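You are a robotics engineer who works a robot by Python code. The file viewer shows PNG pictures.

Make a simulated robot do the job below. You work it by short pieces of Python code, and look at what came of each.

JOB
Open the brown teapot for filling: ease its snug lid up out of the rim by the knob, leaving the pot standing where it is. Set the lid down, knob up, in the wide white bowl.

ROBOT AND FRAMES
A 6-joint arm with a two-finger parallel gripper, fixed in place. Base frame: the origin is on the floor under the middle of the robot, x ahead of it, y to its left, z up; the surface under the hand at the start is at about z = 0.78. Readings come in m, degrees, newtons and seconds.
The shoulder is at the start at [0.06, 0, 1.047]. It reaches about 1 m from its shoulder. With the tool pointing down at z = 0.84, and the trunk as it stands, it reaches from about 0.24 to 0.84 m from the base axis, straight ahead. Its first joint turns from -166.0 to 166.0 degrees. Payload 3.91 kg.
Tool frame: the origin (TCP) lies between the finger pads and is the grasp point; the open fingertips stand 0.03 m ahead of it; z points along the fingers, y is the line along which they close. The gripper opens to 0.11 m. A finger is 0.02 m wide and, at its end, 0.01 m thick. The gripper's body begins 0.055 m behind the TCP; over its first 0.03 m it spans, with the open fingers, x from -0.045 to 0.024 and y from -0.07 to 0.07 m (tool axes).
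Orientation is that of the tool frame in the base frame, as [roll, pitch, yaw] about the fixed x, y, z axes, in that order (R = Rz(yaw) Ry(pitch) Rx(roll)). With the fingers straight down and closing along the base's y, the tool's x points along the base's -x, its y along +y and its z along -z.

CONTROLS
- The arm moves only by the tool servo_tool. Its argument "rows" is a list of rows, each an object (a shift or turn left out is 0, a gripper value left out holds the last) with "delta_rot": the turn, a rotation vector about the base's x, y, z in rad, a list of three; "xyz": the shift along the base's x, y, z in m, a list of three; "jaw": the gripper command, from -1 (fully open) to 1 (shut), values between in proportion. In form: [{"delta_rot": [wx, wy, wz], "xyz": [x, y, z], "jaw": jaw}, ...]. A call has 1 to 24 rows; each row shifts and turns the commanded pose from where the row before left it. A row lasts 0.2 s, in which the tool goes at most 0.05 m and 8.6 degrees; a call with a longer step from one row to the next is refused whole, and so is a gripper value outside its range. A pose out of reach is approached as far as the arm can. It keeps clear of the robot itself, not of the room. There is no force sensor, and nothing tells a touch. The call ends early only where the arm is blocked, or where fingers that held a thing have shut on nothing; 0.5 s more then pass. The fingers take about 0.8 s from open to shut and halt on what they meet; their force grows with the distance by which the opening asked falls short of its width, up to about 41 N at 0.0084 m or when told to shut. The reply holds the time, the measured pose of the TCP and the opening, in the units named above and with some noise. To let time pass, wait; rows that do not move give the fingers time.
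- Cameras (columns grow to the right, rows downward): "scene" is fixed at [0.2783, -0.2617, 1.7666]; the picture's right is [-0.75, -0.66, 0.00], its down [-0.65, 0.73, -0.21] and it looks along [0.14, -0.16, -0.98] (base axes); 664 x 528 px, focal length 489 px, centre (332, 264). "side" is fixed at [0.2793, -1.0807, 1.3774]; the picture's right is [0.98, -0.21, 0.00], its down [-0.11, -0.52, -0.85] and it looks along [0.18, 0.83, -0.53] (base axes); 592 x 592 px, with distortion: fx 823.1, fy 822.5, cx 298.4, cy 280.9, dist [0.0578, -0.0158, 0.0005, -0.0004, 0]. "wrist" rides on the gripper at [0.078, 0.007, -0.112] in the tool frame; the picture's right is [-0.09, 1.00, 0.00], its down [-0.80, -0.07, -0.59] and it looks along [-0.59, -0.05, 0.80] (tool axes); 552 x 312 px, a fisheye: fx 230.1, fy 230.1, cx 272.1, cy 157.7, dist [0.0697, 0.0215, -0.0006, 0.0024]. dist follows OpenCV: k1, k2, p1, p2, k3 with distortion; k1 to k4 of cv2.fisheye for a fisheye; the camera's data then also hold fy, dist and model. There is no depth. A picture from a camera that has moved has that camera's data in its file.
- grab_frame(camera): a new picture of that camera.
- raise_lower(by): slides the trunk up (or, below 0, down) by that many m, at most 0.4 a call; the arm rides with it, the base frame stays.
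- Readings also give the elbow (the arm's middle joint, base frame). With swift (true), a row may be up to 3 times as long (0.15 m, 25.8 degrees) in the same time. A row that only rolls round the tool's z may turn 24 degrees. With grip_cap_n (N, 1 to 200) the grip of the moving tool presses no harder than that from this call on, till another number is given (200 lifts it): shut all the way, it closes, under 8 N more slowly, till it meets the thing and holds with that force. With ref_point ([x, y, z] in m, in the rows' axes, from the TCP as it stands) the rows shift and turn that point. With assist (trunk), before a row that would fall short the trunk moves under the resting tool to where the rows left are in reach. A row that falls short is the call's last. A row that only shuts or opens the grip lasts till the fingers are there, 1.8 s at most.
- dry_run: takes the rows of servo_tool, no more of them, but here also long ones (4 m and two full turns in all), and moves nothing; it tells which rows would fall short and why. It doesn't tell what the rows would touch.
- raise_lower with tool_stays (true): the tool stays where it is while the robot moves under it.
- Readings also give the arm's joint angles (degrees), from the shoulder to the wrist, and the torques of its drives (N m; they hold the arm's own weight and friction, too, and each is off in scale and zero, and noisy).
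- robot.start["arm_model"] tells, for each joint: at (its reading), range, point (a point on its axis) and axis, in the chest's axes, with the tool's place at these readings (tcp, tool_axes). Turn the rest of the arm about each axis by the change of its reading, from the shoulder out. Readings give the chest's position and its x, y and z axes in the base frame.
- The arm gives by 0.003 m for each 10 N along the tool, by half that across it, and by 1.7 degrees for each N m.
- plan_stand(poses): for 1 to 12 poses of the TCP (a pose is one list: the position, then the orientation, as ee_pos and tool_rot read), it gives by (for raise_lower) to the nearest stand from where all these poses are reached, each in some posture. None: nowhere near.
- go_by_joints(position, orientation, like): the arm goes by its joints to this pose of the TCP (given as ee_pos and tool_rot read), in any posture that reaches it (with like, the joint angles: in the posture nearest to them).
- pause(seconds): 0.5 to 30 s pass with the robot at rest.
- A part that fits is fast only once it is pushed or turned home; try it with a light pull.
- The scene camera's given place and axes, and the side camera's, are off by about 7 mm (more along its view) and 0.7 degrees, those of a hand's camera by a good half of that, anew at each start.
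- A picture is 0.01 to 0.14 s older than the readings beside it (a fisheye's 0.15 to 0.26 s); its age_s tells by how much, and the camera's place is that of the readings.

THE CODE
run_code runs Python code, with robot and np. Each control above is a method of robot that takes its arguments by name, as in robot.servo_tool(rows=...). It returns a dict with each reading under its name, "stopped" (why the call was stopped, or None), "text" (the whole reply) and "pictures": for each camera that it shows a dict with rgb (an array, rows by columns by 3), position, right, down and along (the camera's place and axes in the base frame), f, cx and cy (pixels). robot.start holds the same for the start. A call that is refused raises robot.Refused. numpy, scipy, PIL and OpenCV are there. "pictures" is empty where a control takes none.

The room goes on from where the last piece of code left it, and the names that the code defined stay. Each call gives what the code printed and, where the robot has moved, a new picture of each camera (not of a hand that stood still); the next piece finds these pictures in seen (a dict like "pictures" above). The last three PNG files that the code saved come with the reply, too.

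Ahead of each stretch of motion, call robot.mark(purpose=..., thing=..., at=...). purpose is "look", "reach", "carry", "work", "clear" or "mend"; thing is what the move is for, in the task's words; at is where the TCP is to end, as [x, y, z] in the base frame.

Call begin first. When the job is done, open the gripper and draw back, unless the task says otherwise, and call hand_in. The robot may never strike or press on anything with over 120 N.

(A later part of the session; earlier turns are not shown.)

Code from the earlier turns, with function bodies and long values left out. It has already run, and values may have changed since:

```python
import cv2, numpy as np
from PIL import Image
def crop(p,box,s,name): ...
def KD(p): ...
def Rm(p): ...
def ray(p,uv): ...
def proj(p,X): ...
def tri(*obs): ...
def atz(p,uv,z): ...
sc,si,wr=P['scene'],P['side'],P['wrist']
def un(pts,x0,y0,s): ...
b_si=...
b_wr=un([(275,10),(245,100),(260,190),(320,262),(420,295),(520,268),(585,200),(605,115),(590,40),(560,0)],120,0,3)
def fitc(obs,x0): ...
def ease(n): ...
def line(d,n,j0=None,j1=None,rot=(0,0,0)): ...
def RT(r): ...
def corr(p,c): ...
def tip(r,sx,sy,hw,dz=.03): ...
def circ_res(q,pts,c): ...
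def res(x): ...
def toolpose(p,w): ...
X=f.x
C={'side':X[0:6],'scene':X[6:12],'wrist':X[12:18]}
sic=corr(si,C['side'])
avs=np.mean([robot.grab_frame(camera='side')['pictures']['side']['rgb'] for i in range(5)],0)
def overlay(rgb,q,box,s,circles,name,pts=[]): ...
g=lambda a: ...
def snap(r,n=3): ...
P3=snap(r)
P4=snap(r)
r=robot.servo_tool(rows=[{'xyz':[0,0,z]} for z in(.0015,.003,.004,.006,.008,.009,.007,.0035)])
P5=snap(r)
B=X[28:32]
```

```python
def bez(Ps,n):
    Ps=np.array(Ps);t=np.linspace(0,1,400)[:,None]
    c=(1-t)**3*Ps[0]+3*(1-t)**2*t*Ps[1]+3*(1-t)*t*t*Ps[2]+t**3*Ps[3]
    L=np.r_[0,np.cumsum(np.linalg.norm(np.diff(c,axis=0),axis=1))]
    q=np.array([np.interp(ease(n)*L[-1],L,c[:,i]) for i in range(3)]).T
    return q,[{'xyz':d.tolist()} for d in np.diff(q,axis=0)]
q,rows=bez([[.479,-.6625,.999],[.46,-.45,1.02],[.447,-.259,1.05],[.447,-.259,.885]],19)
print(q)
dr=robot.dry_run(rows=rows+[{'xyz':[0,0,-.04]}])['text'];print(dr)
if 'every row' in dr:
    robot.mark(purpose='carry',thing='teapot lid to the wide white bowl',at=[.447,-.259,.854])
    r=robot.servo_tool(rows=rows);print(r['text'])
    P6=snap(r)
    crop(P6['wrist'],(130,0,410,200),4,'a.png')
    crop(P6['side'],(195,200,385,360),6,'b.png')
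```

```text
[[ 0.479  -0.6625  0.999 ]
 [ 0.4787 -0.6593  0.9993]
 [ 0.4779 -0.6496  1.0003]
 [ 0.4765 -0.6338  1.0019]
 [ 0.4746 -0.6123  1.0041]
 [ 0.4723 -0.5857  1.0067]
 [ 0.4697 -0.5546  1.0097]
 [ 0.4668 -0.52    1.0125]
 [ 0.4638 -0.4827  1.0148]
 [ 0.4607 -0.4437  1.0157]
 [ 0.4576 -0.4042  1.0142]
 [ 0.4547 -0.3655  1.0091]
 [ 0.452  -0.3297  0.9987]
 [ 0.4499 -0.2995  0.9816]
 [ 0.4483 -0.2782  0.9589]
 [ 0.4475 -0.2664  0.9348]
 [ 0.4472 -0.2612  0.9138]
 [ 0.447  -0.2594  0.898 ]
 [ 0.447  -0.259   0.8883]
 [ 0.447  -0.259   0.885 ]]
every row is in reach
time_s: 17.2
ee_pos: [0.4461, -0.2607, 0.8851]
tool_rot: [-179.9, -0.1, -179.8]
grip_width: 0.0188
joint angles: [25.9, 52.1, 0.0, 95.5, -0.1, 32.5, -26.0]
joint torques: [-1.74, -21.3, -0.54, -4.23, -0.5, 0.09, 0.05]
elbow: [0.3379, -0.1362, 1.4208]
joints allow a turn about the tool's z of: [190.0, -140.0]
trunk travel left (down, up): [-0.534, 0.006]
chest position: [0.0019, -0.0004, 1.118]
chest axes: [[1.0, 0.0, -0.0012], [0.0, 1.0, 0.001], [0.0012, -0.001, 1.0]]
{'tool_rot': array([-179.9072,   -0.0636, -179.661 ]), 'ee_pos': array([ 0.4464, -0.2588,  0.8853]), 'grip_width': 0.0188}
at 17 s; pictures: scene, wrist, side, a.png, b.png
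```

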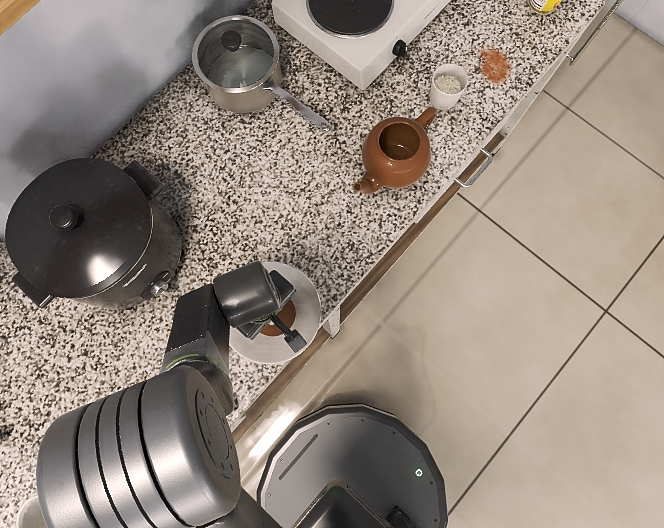

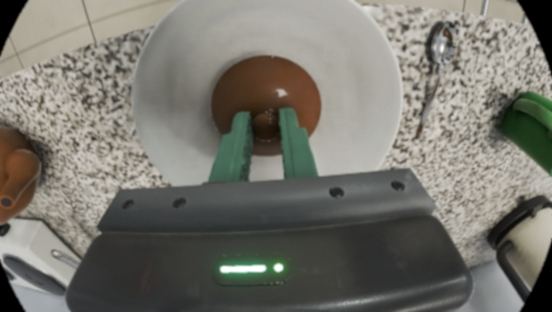

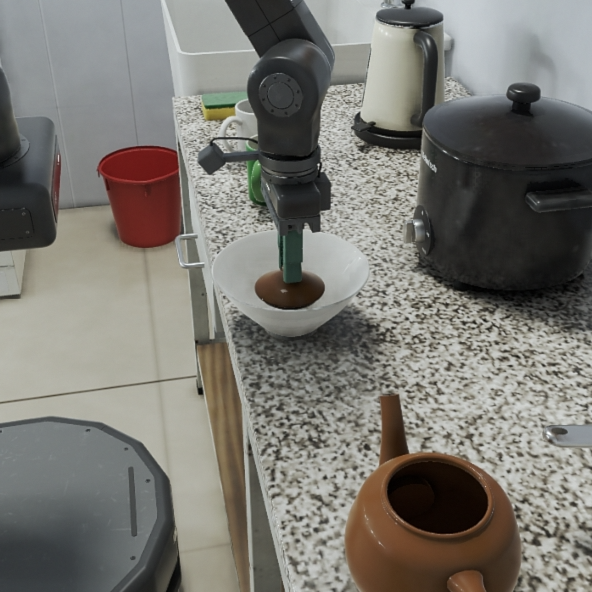

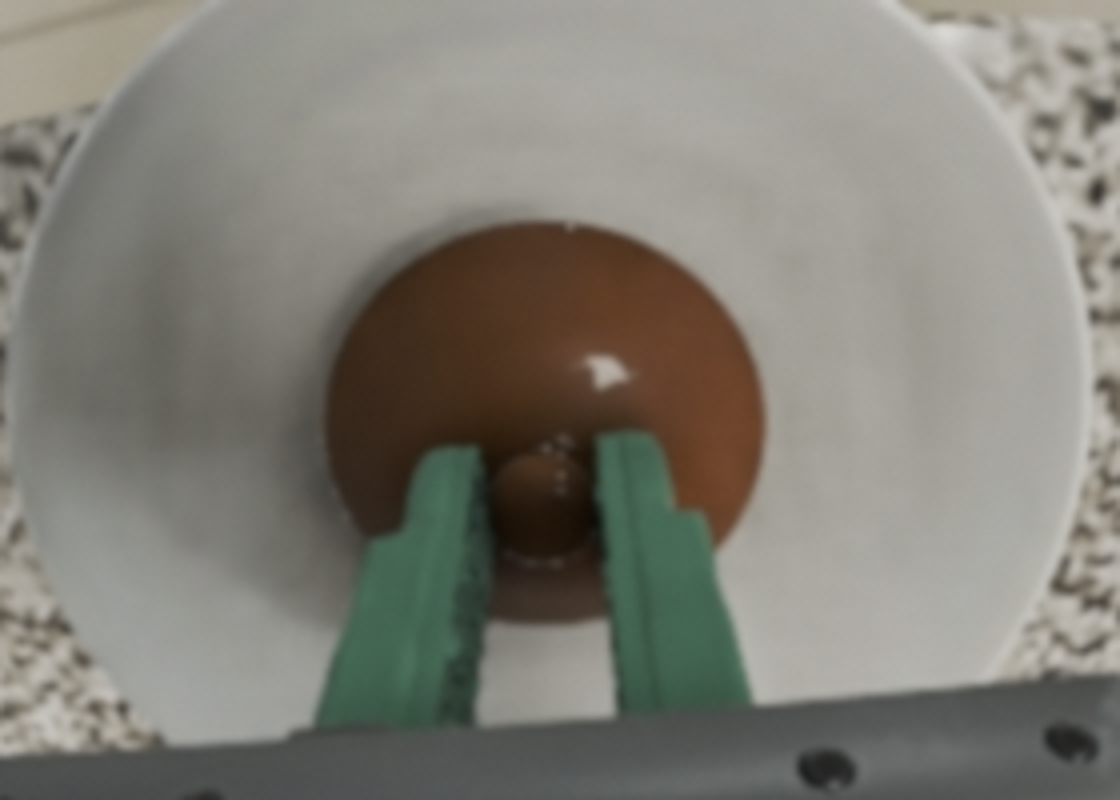

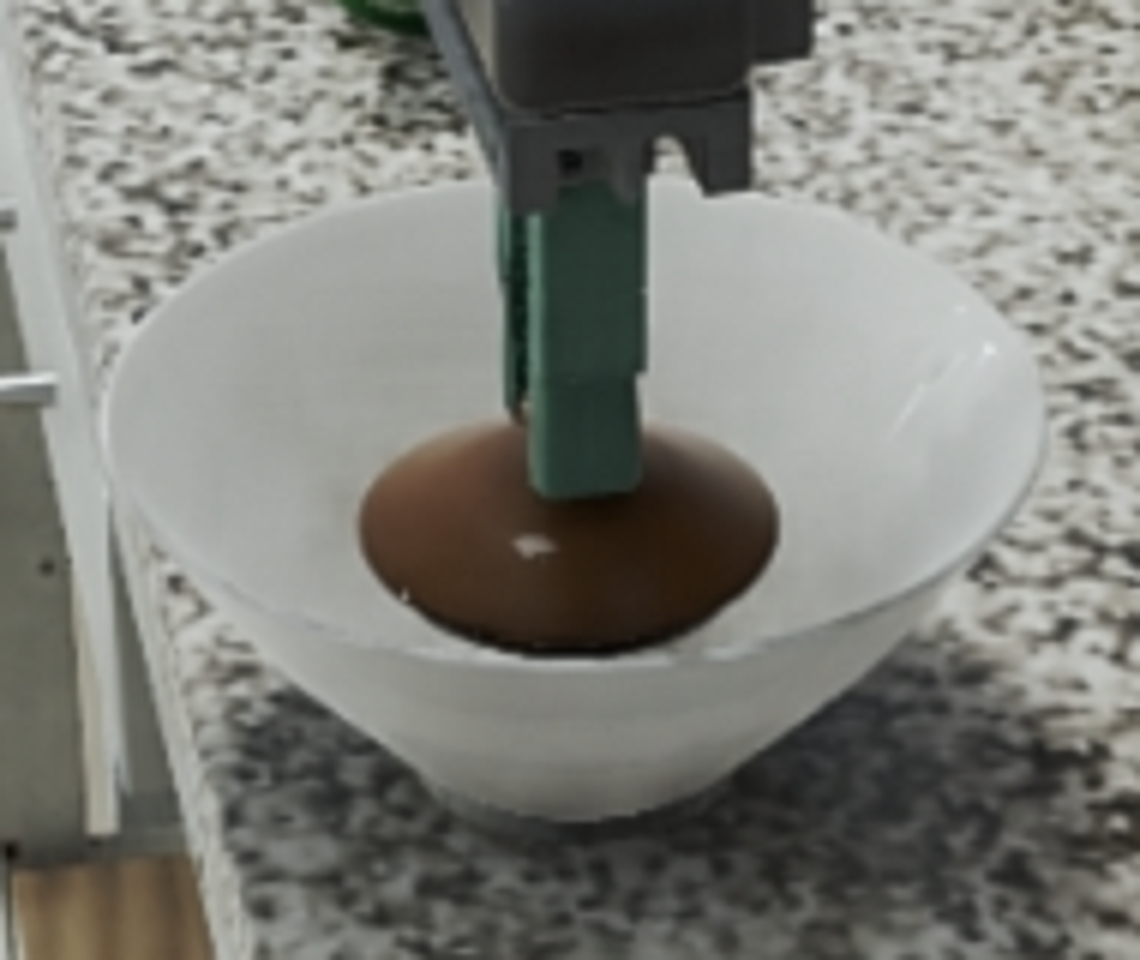

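```python
w6=corr(P6['wrist'],C['wrist'])
b_w6=un([(205,0),(120,75),(50,185),(12,310),(10,450),(40,570),(110,685),(1000,675),(1060,560),(1092,420),(1080,280),(1030,150),(915,5)],130,0,4)
l_w6=un([(355,528),(325,430),(345,340),(400,272),(470,232),(550,220),(640,240),(715,295),(755,360),(766,430),(750,505),(722,550),(550,624)],130,0,4)
l_s6=un([(358,522),(375,480),(375,570),(410,607),(470,634),(560,645),(660,635),(730,603),(770,560),(780,520),(765,480)],195,200,6)
Bf=fitc([(w6,b_w6),(sic,b_si)],B);Lf=fitc([(w6,l_w6),(sic,l_s6)],[.447,-.26,.836,.043]);print(Bf,Lf)
print(fitc([(w6,b_w6),(corr(wr,C['wrist']),b_wr)],B))
av=np.mean([robot.grab_frame(camera='side')['pictures']['side']['rgb'] for i in range(6)],0)
L=Lf[0]
overlay(np.clip((av/255)**.45*255,0,255).astype('uint8'),sic,(245,260,335,325),12,[(L,(0,255,0))],'a.png')
# bowl's outer profile from its outline
Bc=Bf[0]
sil=un([(215,557),(250,590),(300,628),(350,662),(400,697),(430,722),(480,748),(570,763),(660,750),(720,720),(780,675),(830,638),(880,598),(925,555)],195,210,6)
for z in np.arange(.785,.84,.005):
    rr=[np.linalg.norm(atz(sic,uv,z)[:2]-Bc[:2]) for uv in sil];print(round(z,3),round(min(rr[:7]),4),round(min(rr[7:]),4))
scc=corr(sc,C['scene'])
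fl=fitc([(scc,un([(300,400),(325,462),(393,491),(460,462),(486,400),(460,332),(325,335)],210,250,6)),(sic,un([(470,596),(510,576),(575,565),(640,574),(682,596)],195,210,6))],[.447,-.26,.79,.03]);print(fl)
```

```text
(array([ 0.4486, -0.2579,  0.8645,  0.0941]), np.float64(0.0007)) (array([ 0.447 , -0.2587,  0.8355,  0.0427]), np.float64(0.0006))
(array([ 0.448 , -0.2585,  0.864 ,  0.0938]), np.float64(0.0007))
0.785 0.0344 0.0336
0.79 0.0396 0.039
0.795 0.0433 0.0438
0.8 0.0474 0.0479
0.805 0.0521 0.0516
0.81 0.0562 0.0559
0.815 0.0604 0.0604
0.82 0.0652 0.0642
0.825 0.0693 0.0686
0.83 0.0737 0.0724
0.835 0.0777 0.0763
(array([ 0.4484, -0.2586,  0.7901,  0.031 ]), np.float64(0.0005))
at 17 s; pictures: a.png
```

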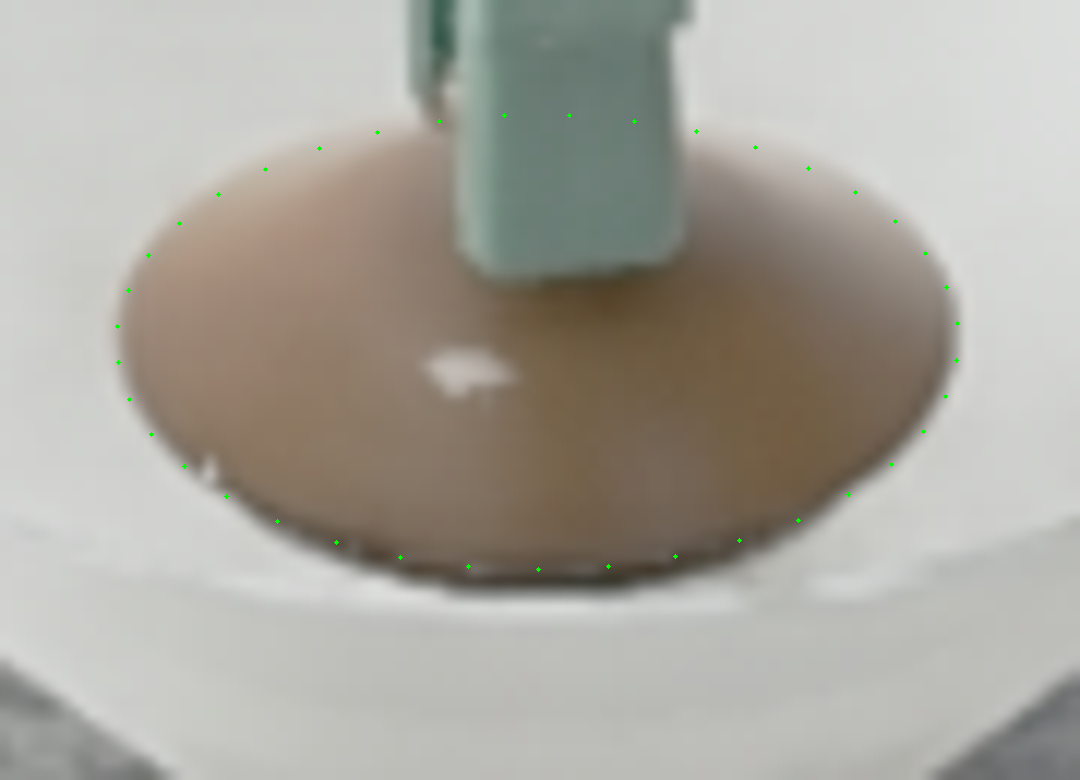

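```python
dz=np.array([.003,.007,.008,.006,.004,.0025,.0015,.001])
r=robot.servo_tool(rows=[{'xyz':[.0013*z/.033,.0005*z/.033,-z]} for z in dz]);print(r['text'])
P7=snap(r)
crop(P7['wrist'],(130,0,410,200),4,'a.png')
crop(P7['side'],(195,200,385,360),6,'b.png')
```

```text
time_s: 19.1
ee_pos: [0.4474, -0.2603, 0.853]
tool_rot: [-179.8, 0.0, -179.8]
grip_width: 0.0188
joint angles: [25.7, 56.3, 0.0, 94.8, -0.2, 28.9, -25.8]
joint torques: [-1.74, -21.09, -0.57, -3.97, -0.49, -0.6, 0.05]
elbow: [0.3566, -0.1446, 1.3976]
joints allow a turn about the tool's z of: [190.0, -140.0]
trunk travel left (down, up): [-0.534, 0.006]
chest position: [0.0015, -0.0001, 1.1181]
chest axes: [[1.0, 0.0, -0.0008], [0.0, 1.0, 0.0007], [0.0008, -0.0007, 1.0]]
{'tool_rot': array([-179.9189,   -0.0494, -179.7075]), 'ee_pos': array([ 0.4474, -0.2579,  0.8534]), 'grip_width': 0.0188}
at 19 s; pictures: scene, wrist, side, a.png, b.png
```

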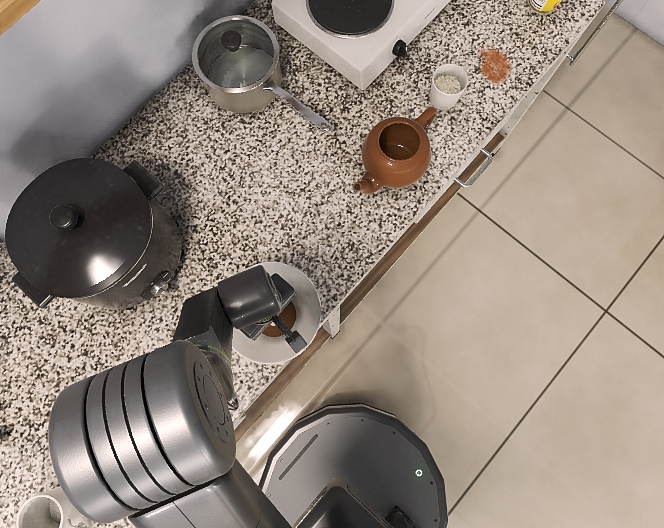

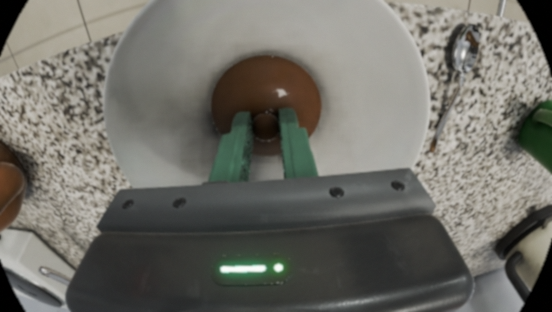

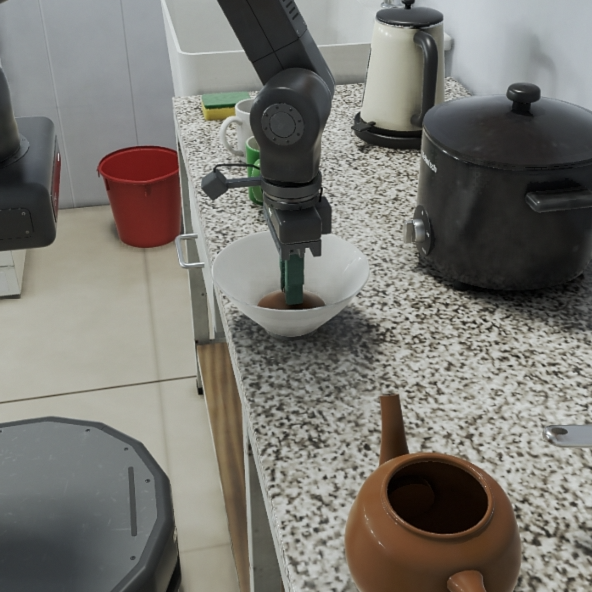

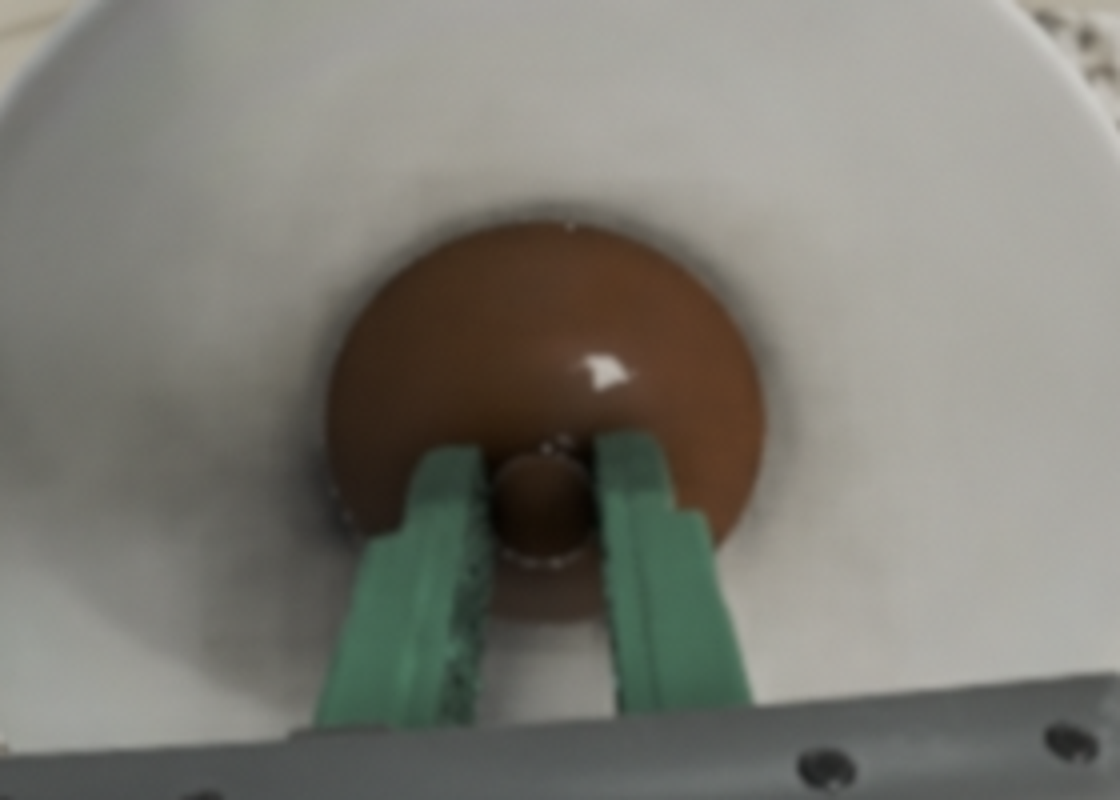

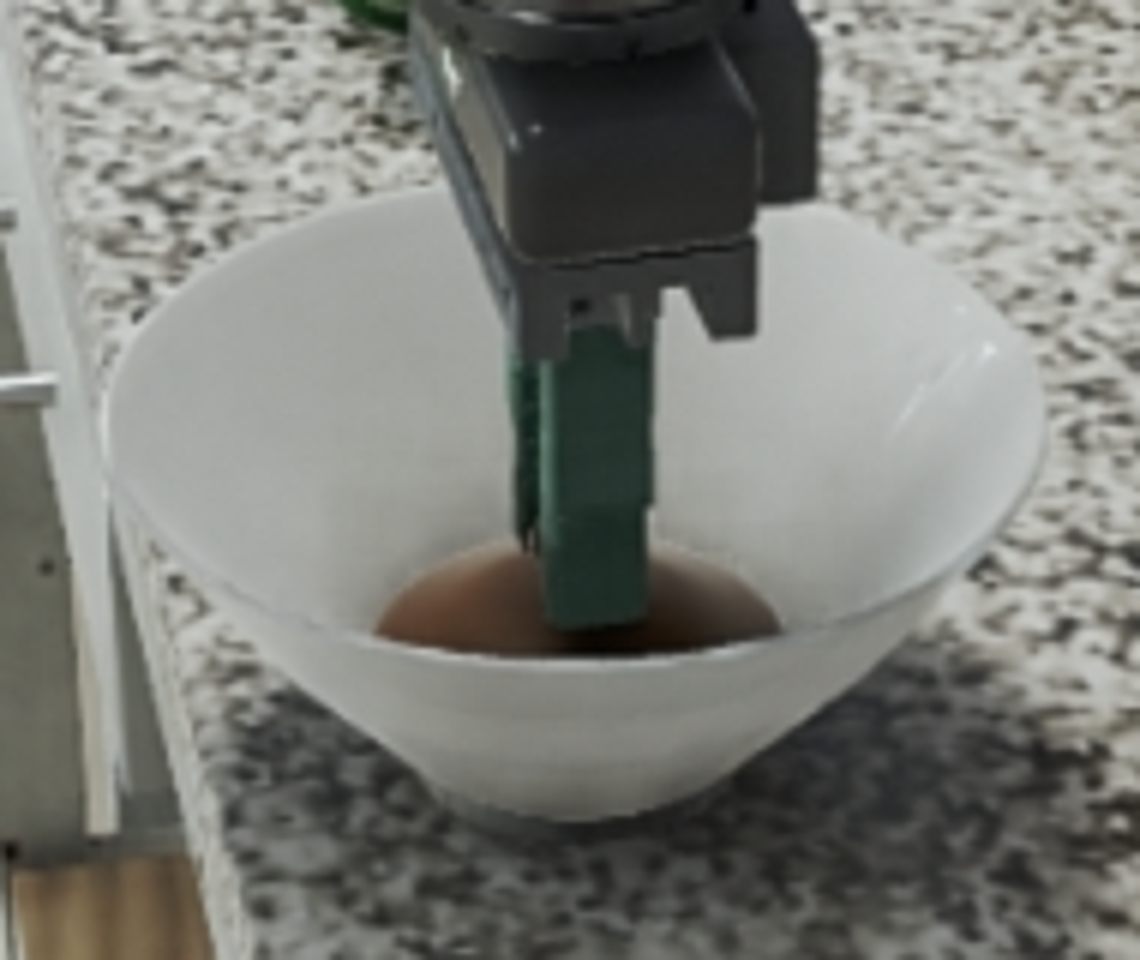

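```python
rows=[{'jaw':.2}]+line([0,0,.19],9,.2,-1)
dr=robot.dry_run(rows=rows)['text'];print(dr)
if 'every row' in dr:
    robot.mark(purpose='clear',thing='teapot lid in the white bowl',at=[.447,-.259,1.043])
    r=robot.servo_tool(rows=rows);print(r['text'])
    P8=snap(r)
    crop(P8['wrist'],(130,0,410,200),4,'a.png')
    crop(P8['side'],(195,200,385,360),6,'b.png')
    Image.fromarray(((P8['side']['rgb'].astype(float)+si['rgb'])/2).astype('uint8')).resize((1184,1184),Image.BICUBIC).save('c.png')
```

```text
every row is in reach
time_s: 21.8
ee_pos: [0.4484, -0.2603, 1.0426]
tool_rot: [180.0, 0.0, -179.8]
grip_width: 0.1097
joint angles: [25.8, 34.3, 0.0, 92.0, 0.1, 53.7, -26.1]
joint torques: [-1.31, -17.45, -0.56, -6.7, -0.64, 0.07, 0.0]
elbow: [0.2398, -0.0859, 1.5024]
joints allow a turn about the tool's z of: [190.0, -140.0]
trunk travel left (down, up): [-0.534, 0.006]
chest position: [0.0015, -0.0001, 1.118]
chest axes: [[1.0, 0.0, -0.0008], [0.0, 1.0, 0.0008], [0.0008, -0.0008, 1.0]]
{'tool_rot': array([ 179.8388,   -0.0355, -179.6618]), 'ee_pos': array([ 0.4481, -0.2595,  1.0425]), 'grip_width': 0.1097}
at 22 s; pictures: scene, wrist, side, a.png, b.png, c.png
```

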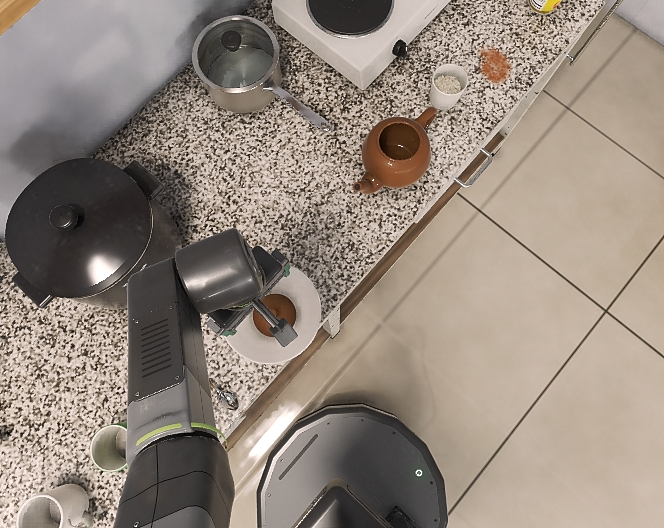

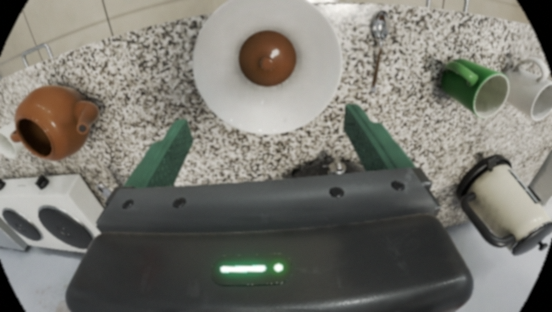

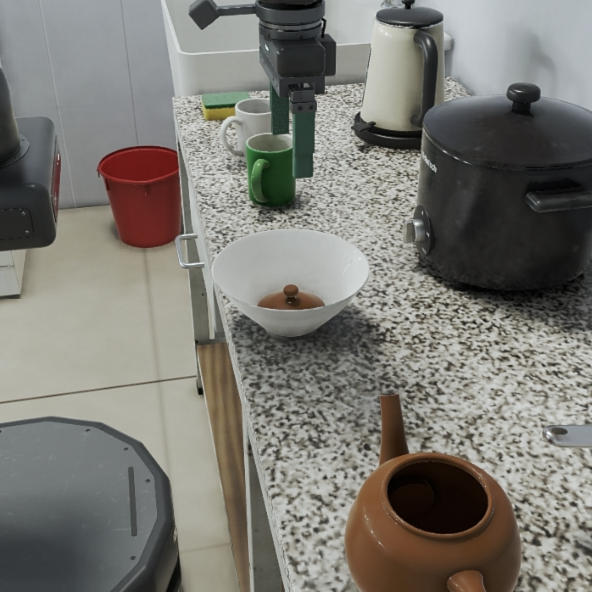

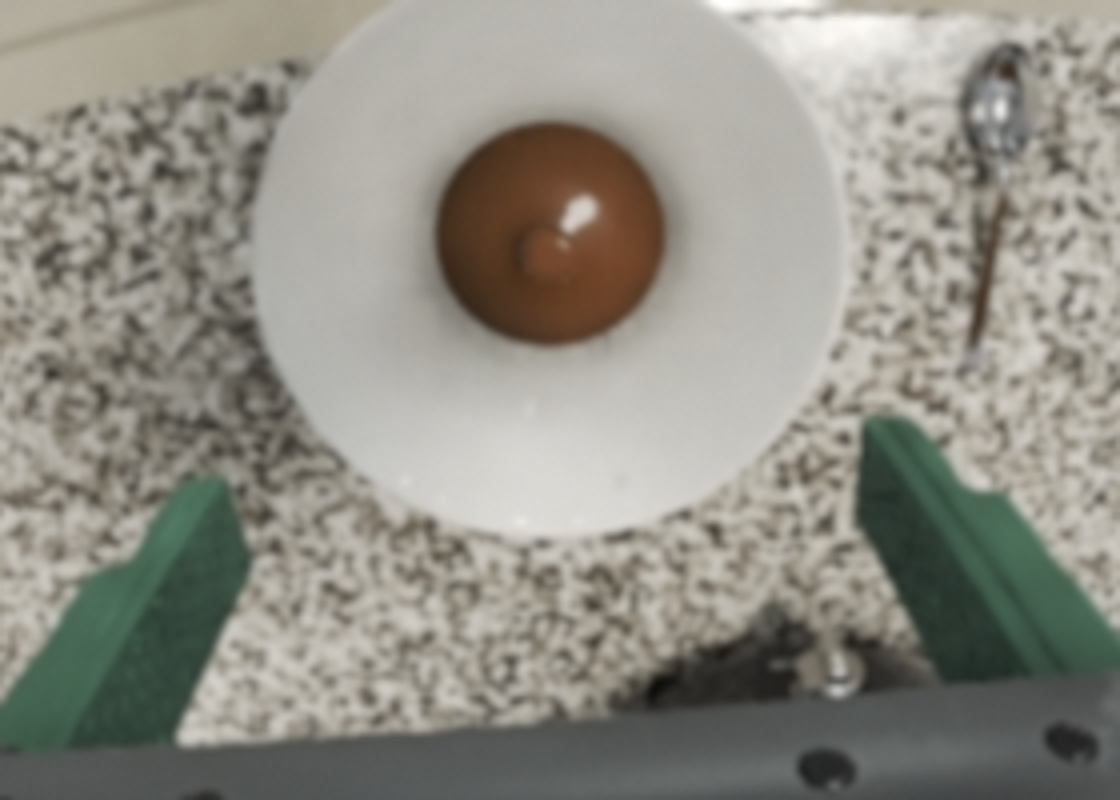

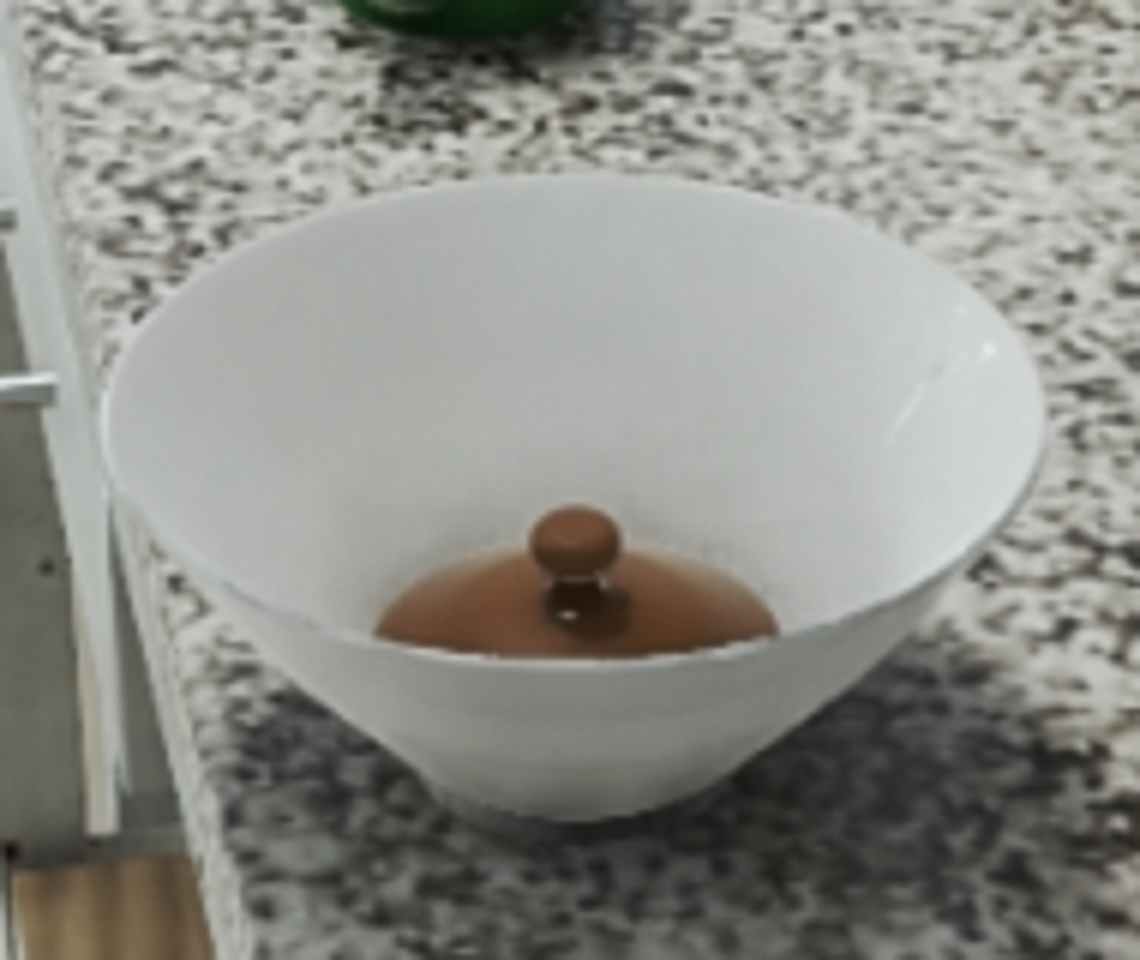

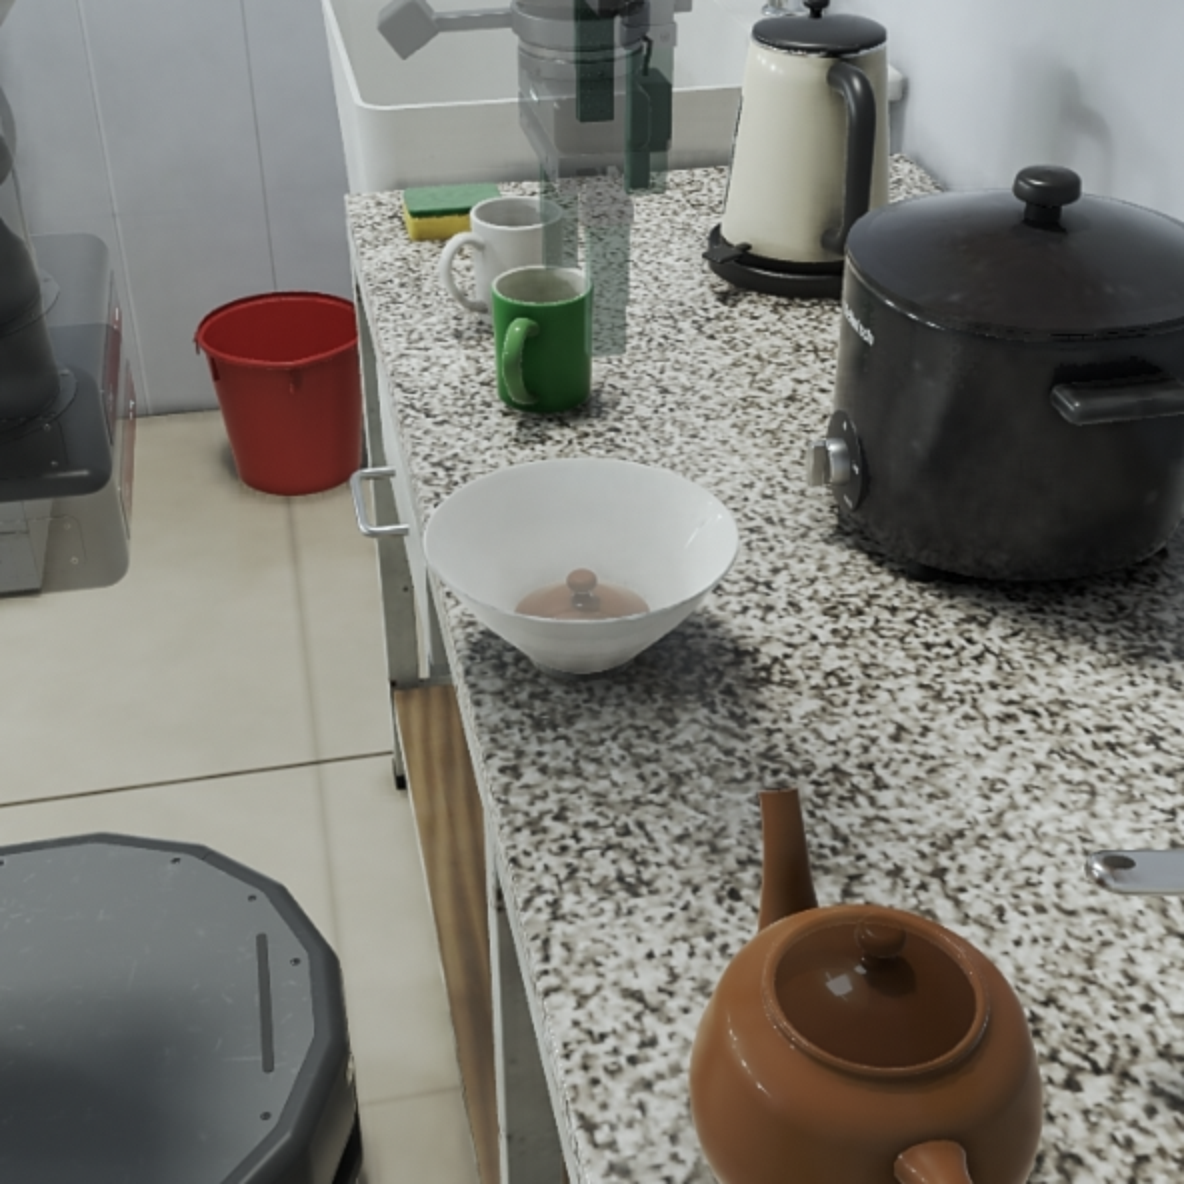

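Request:
hand_in()

```text
Handed in.
```

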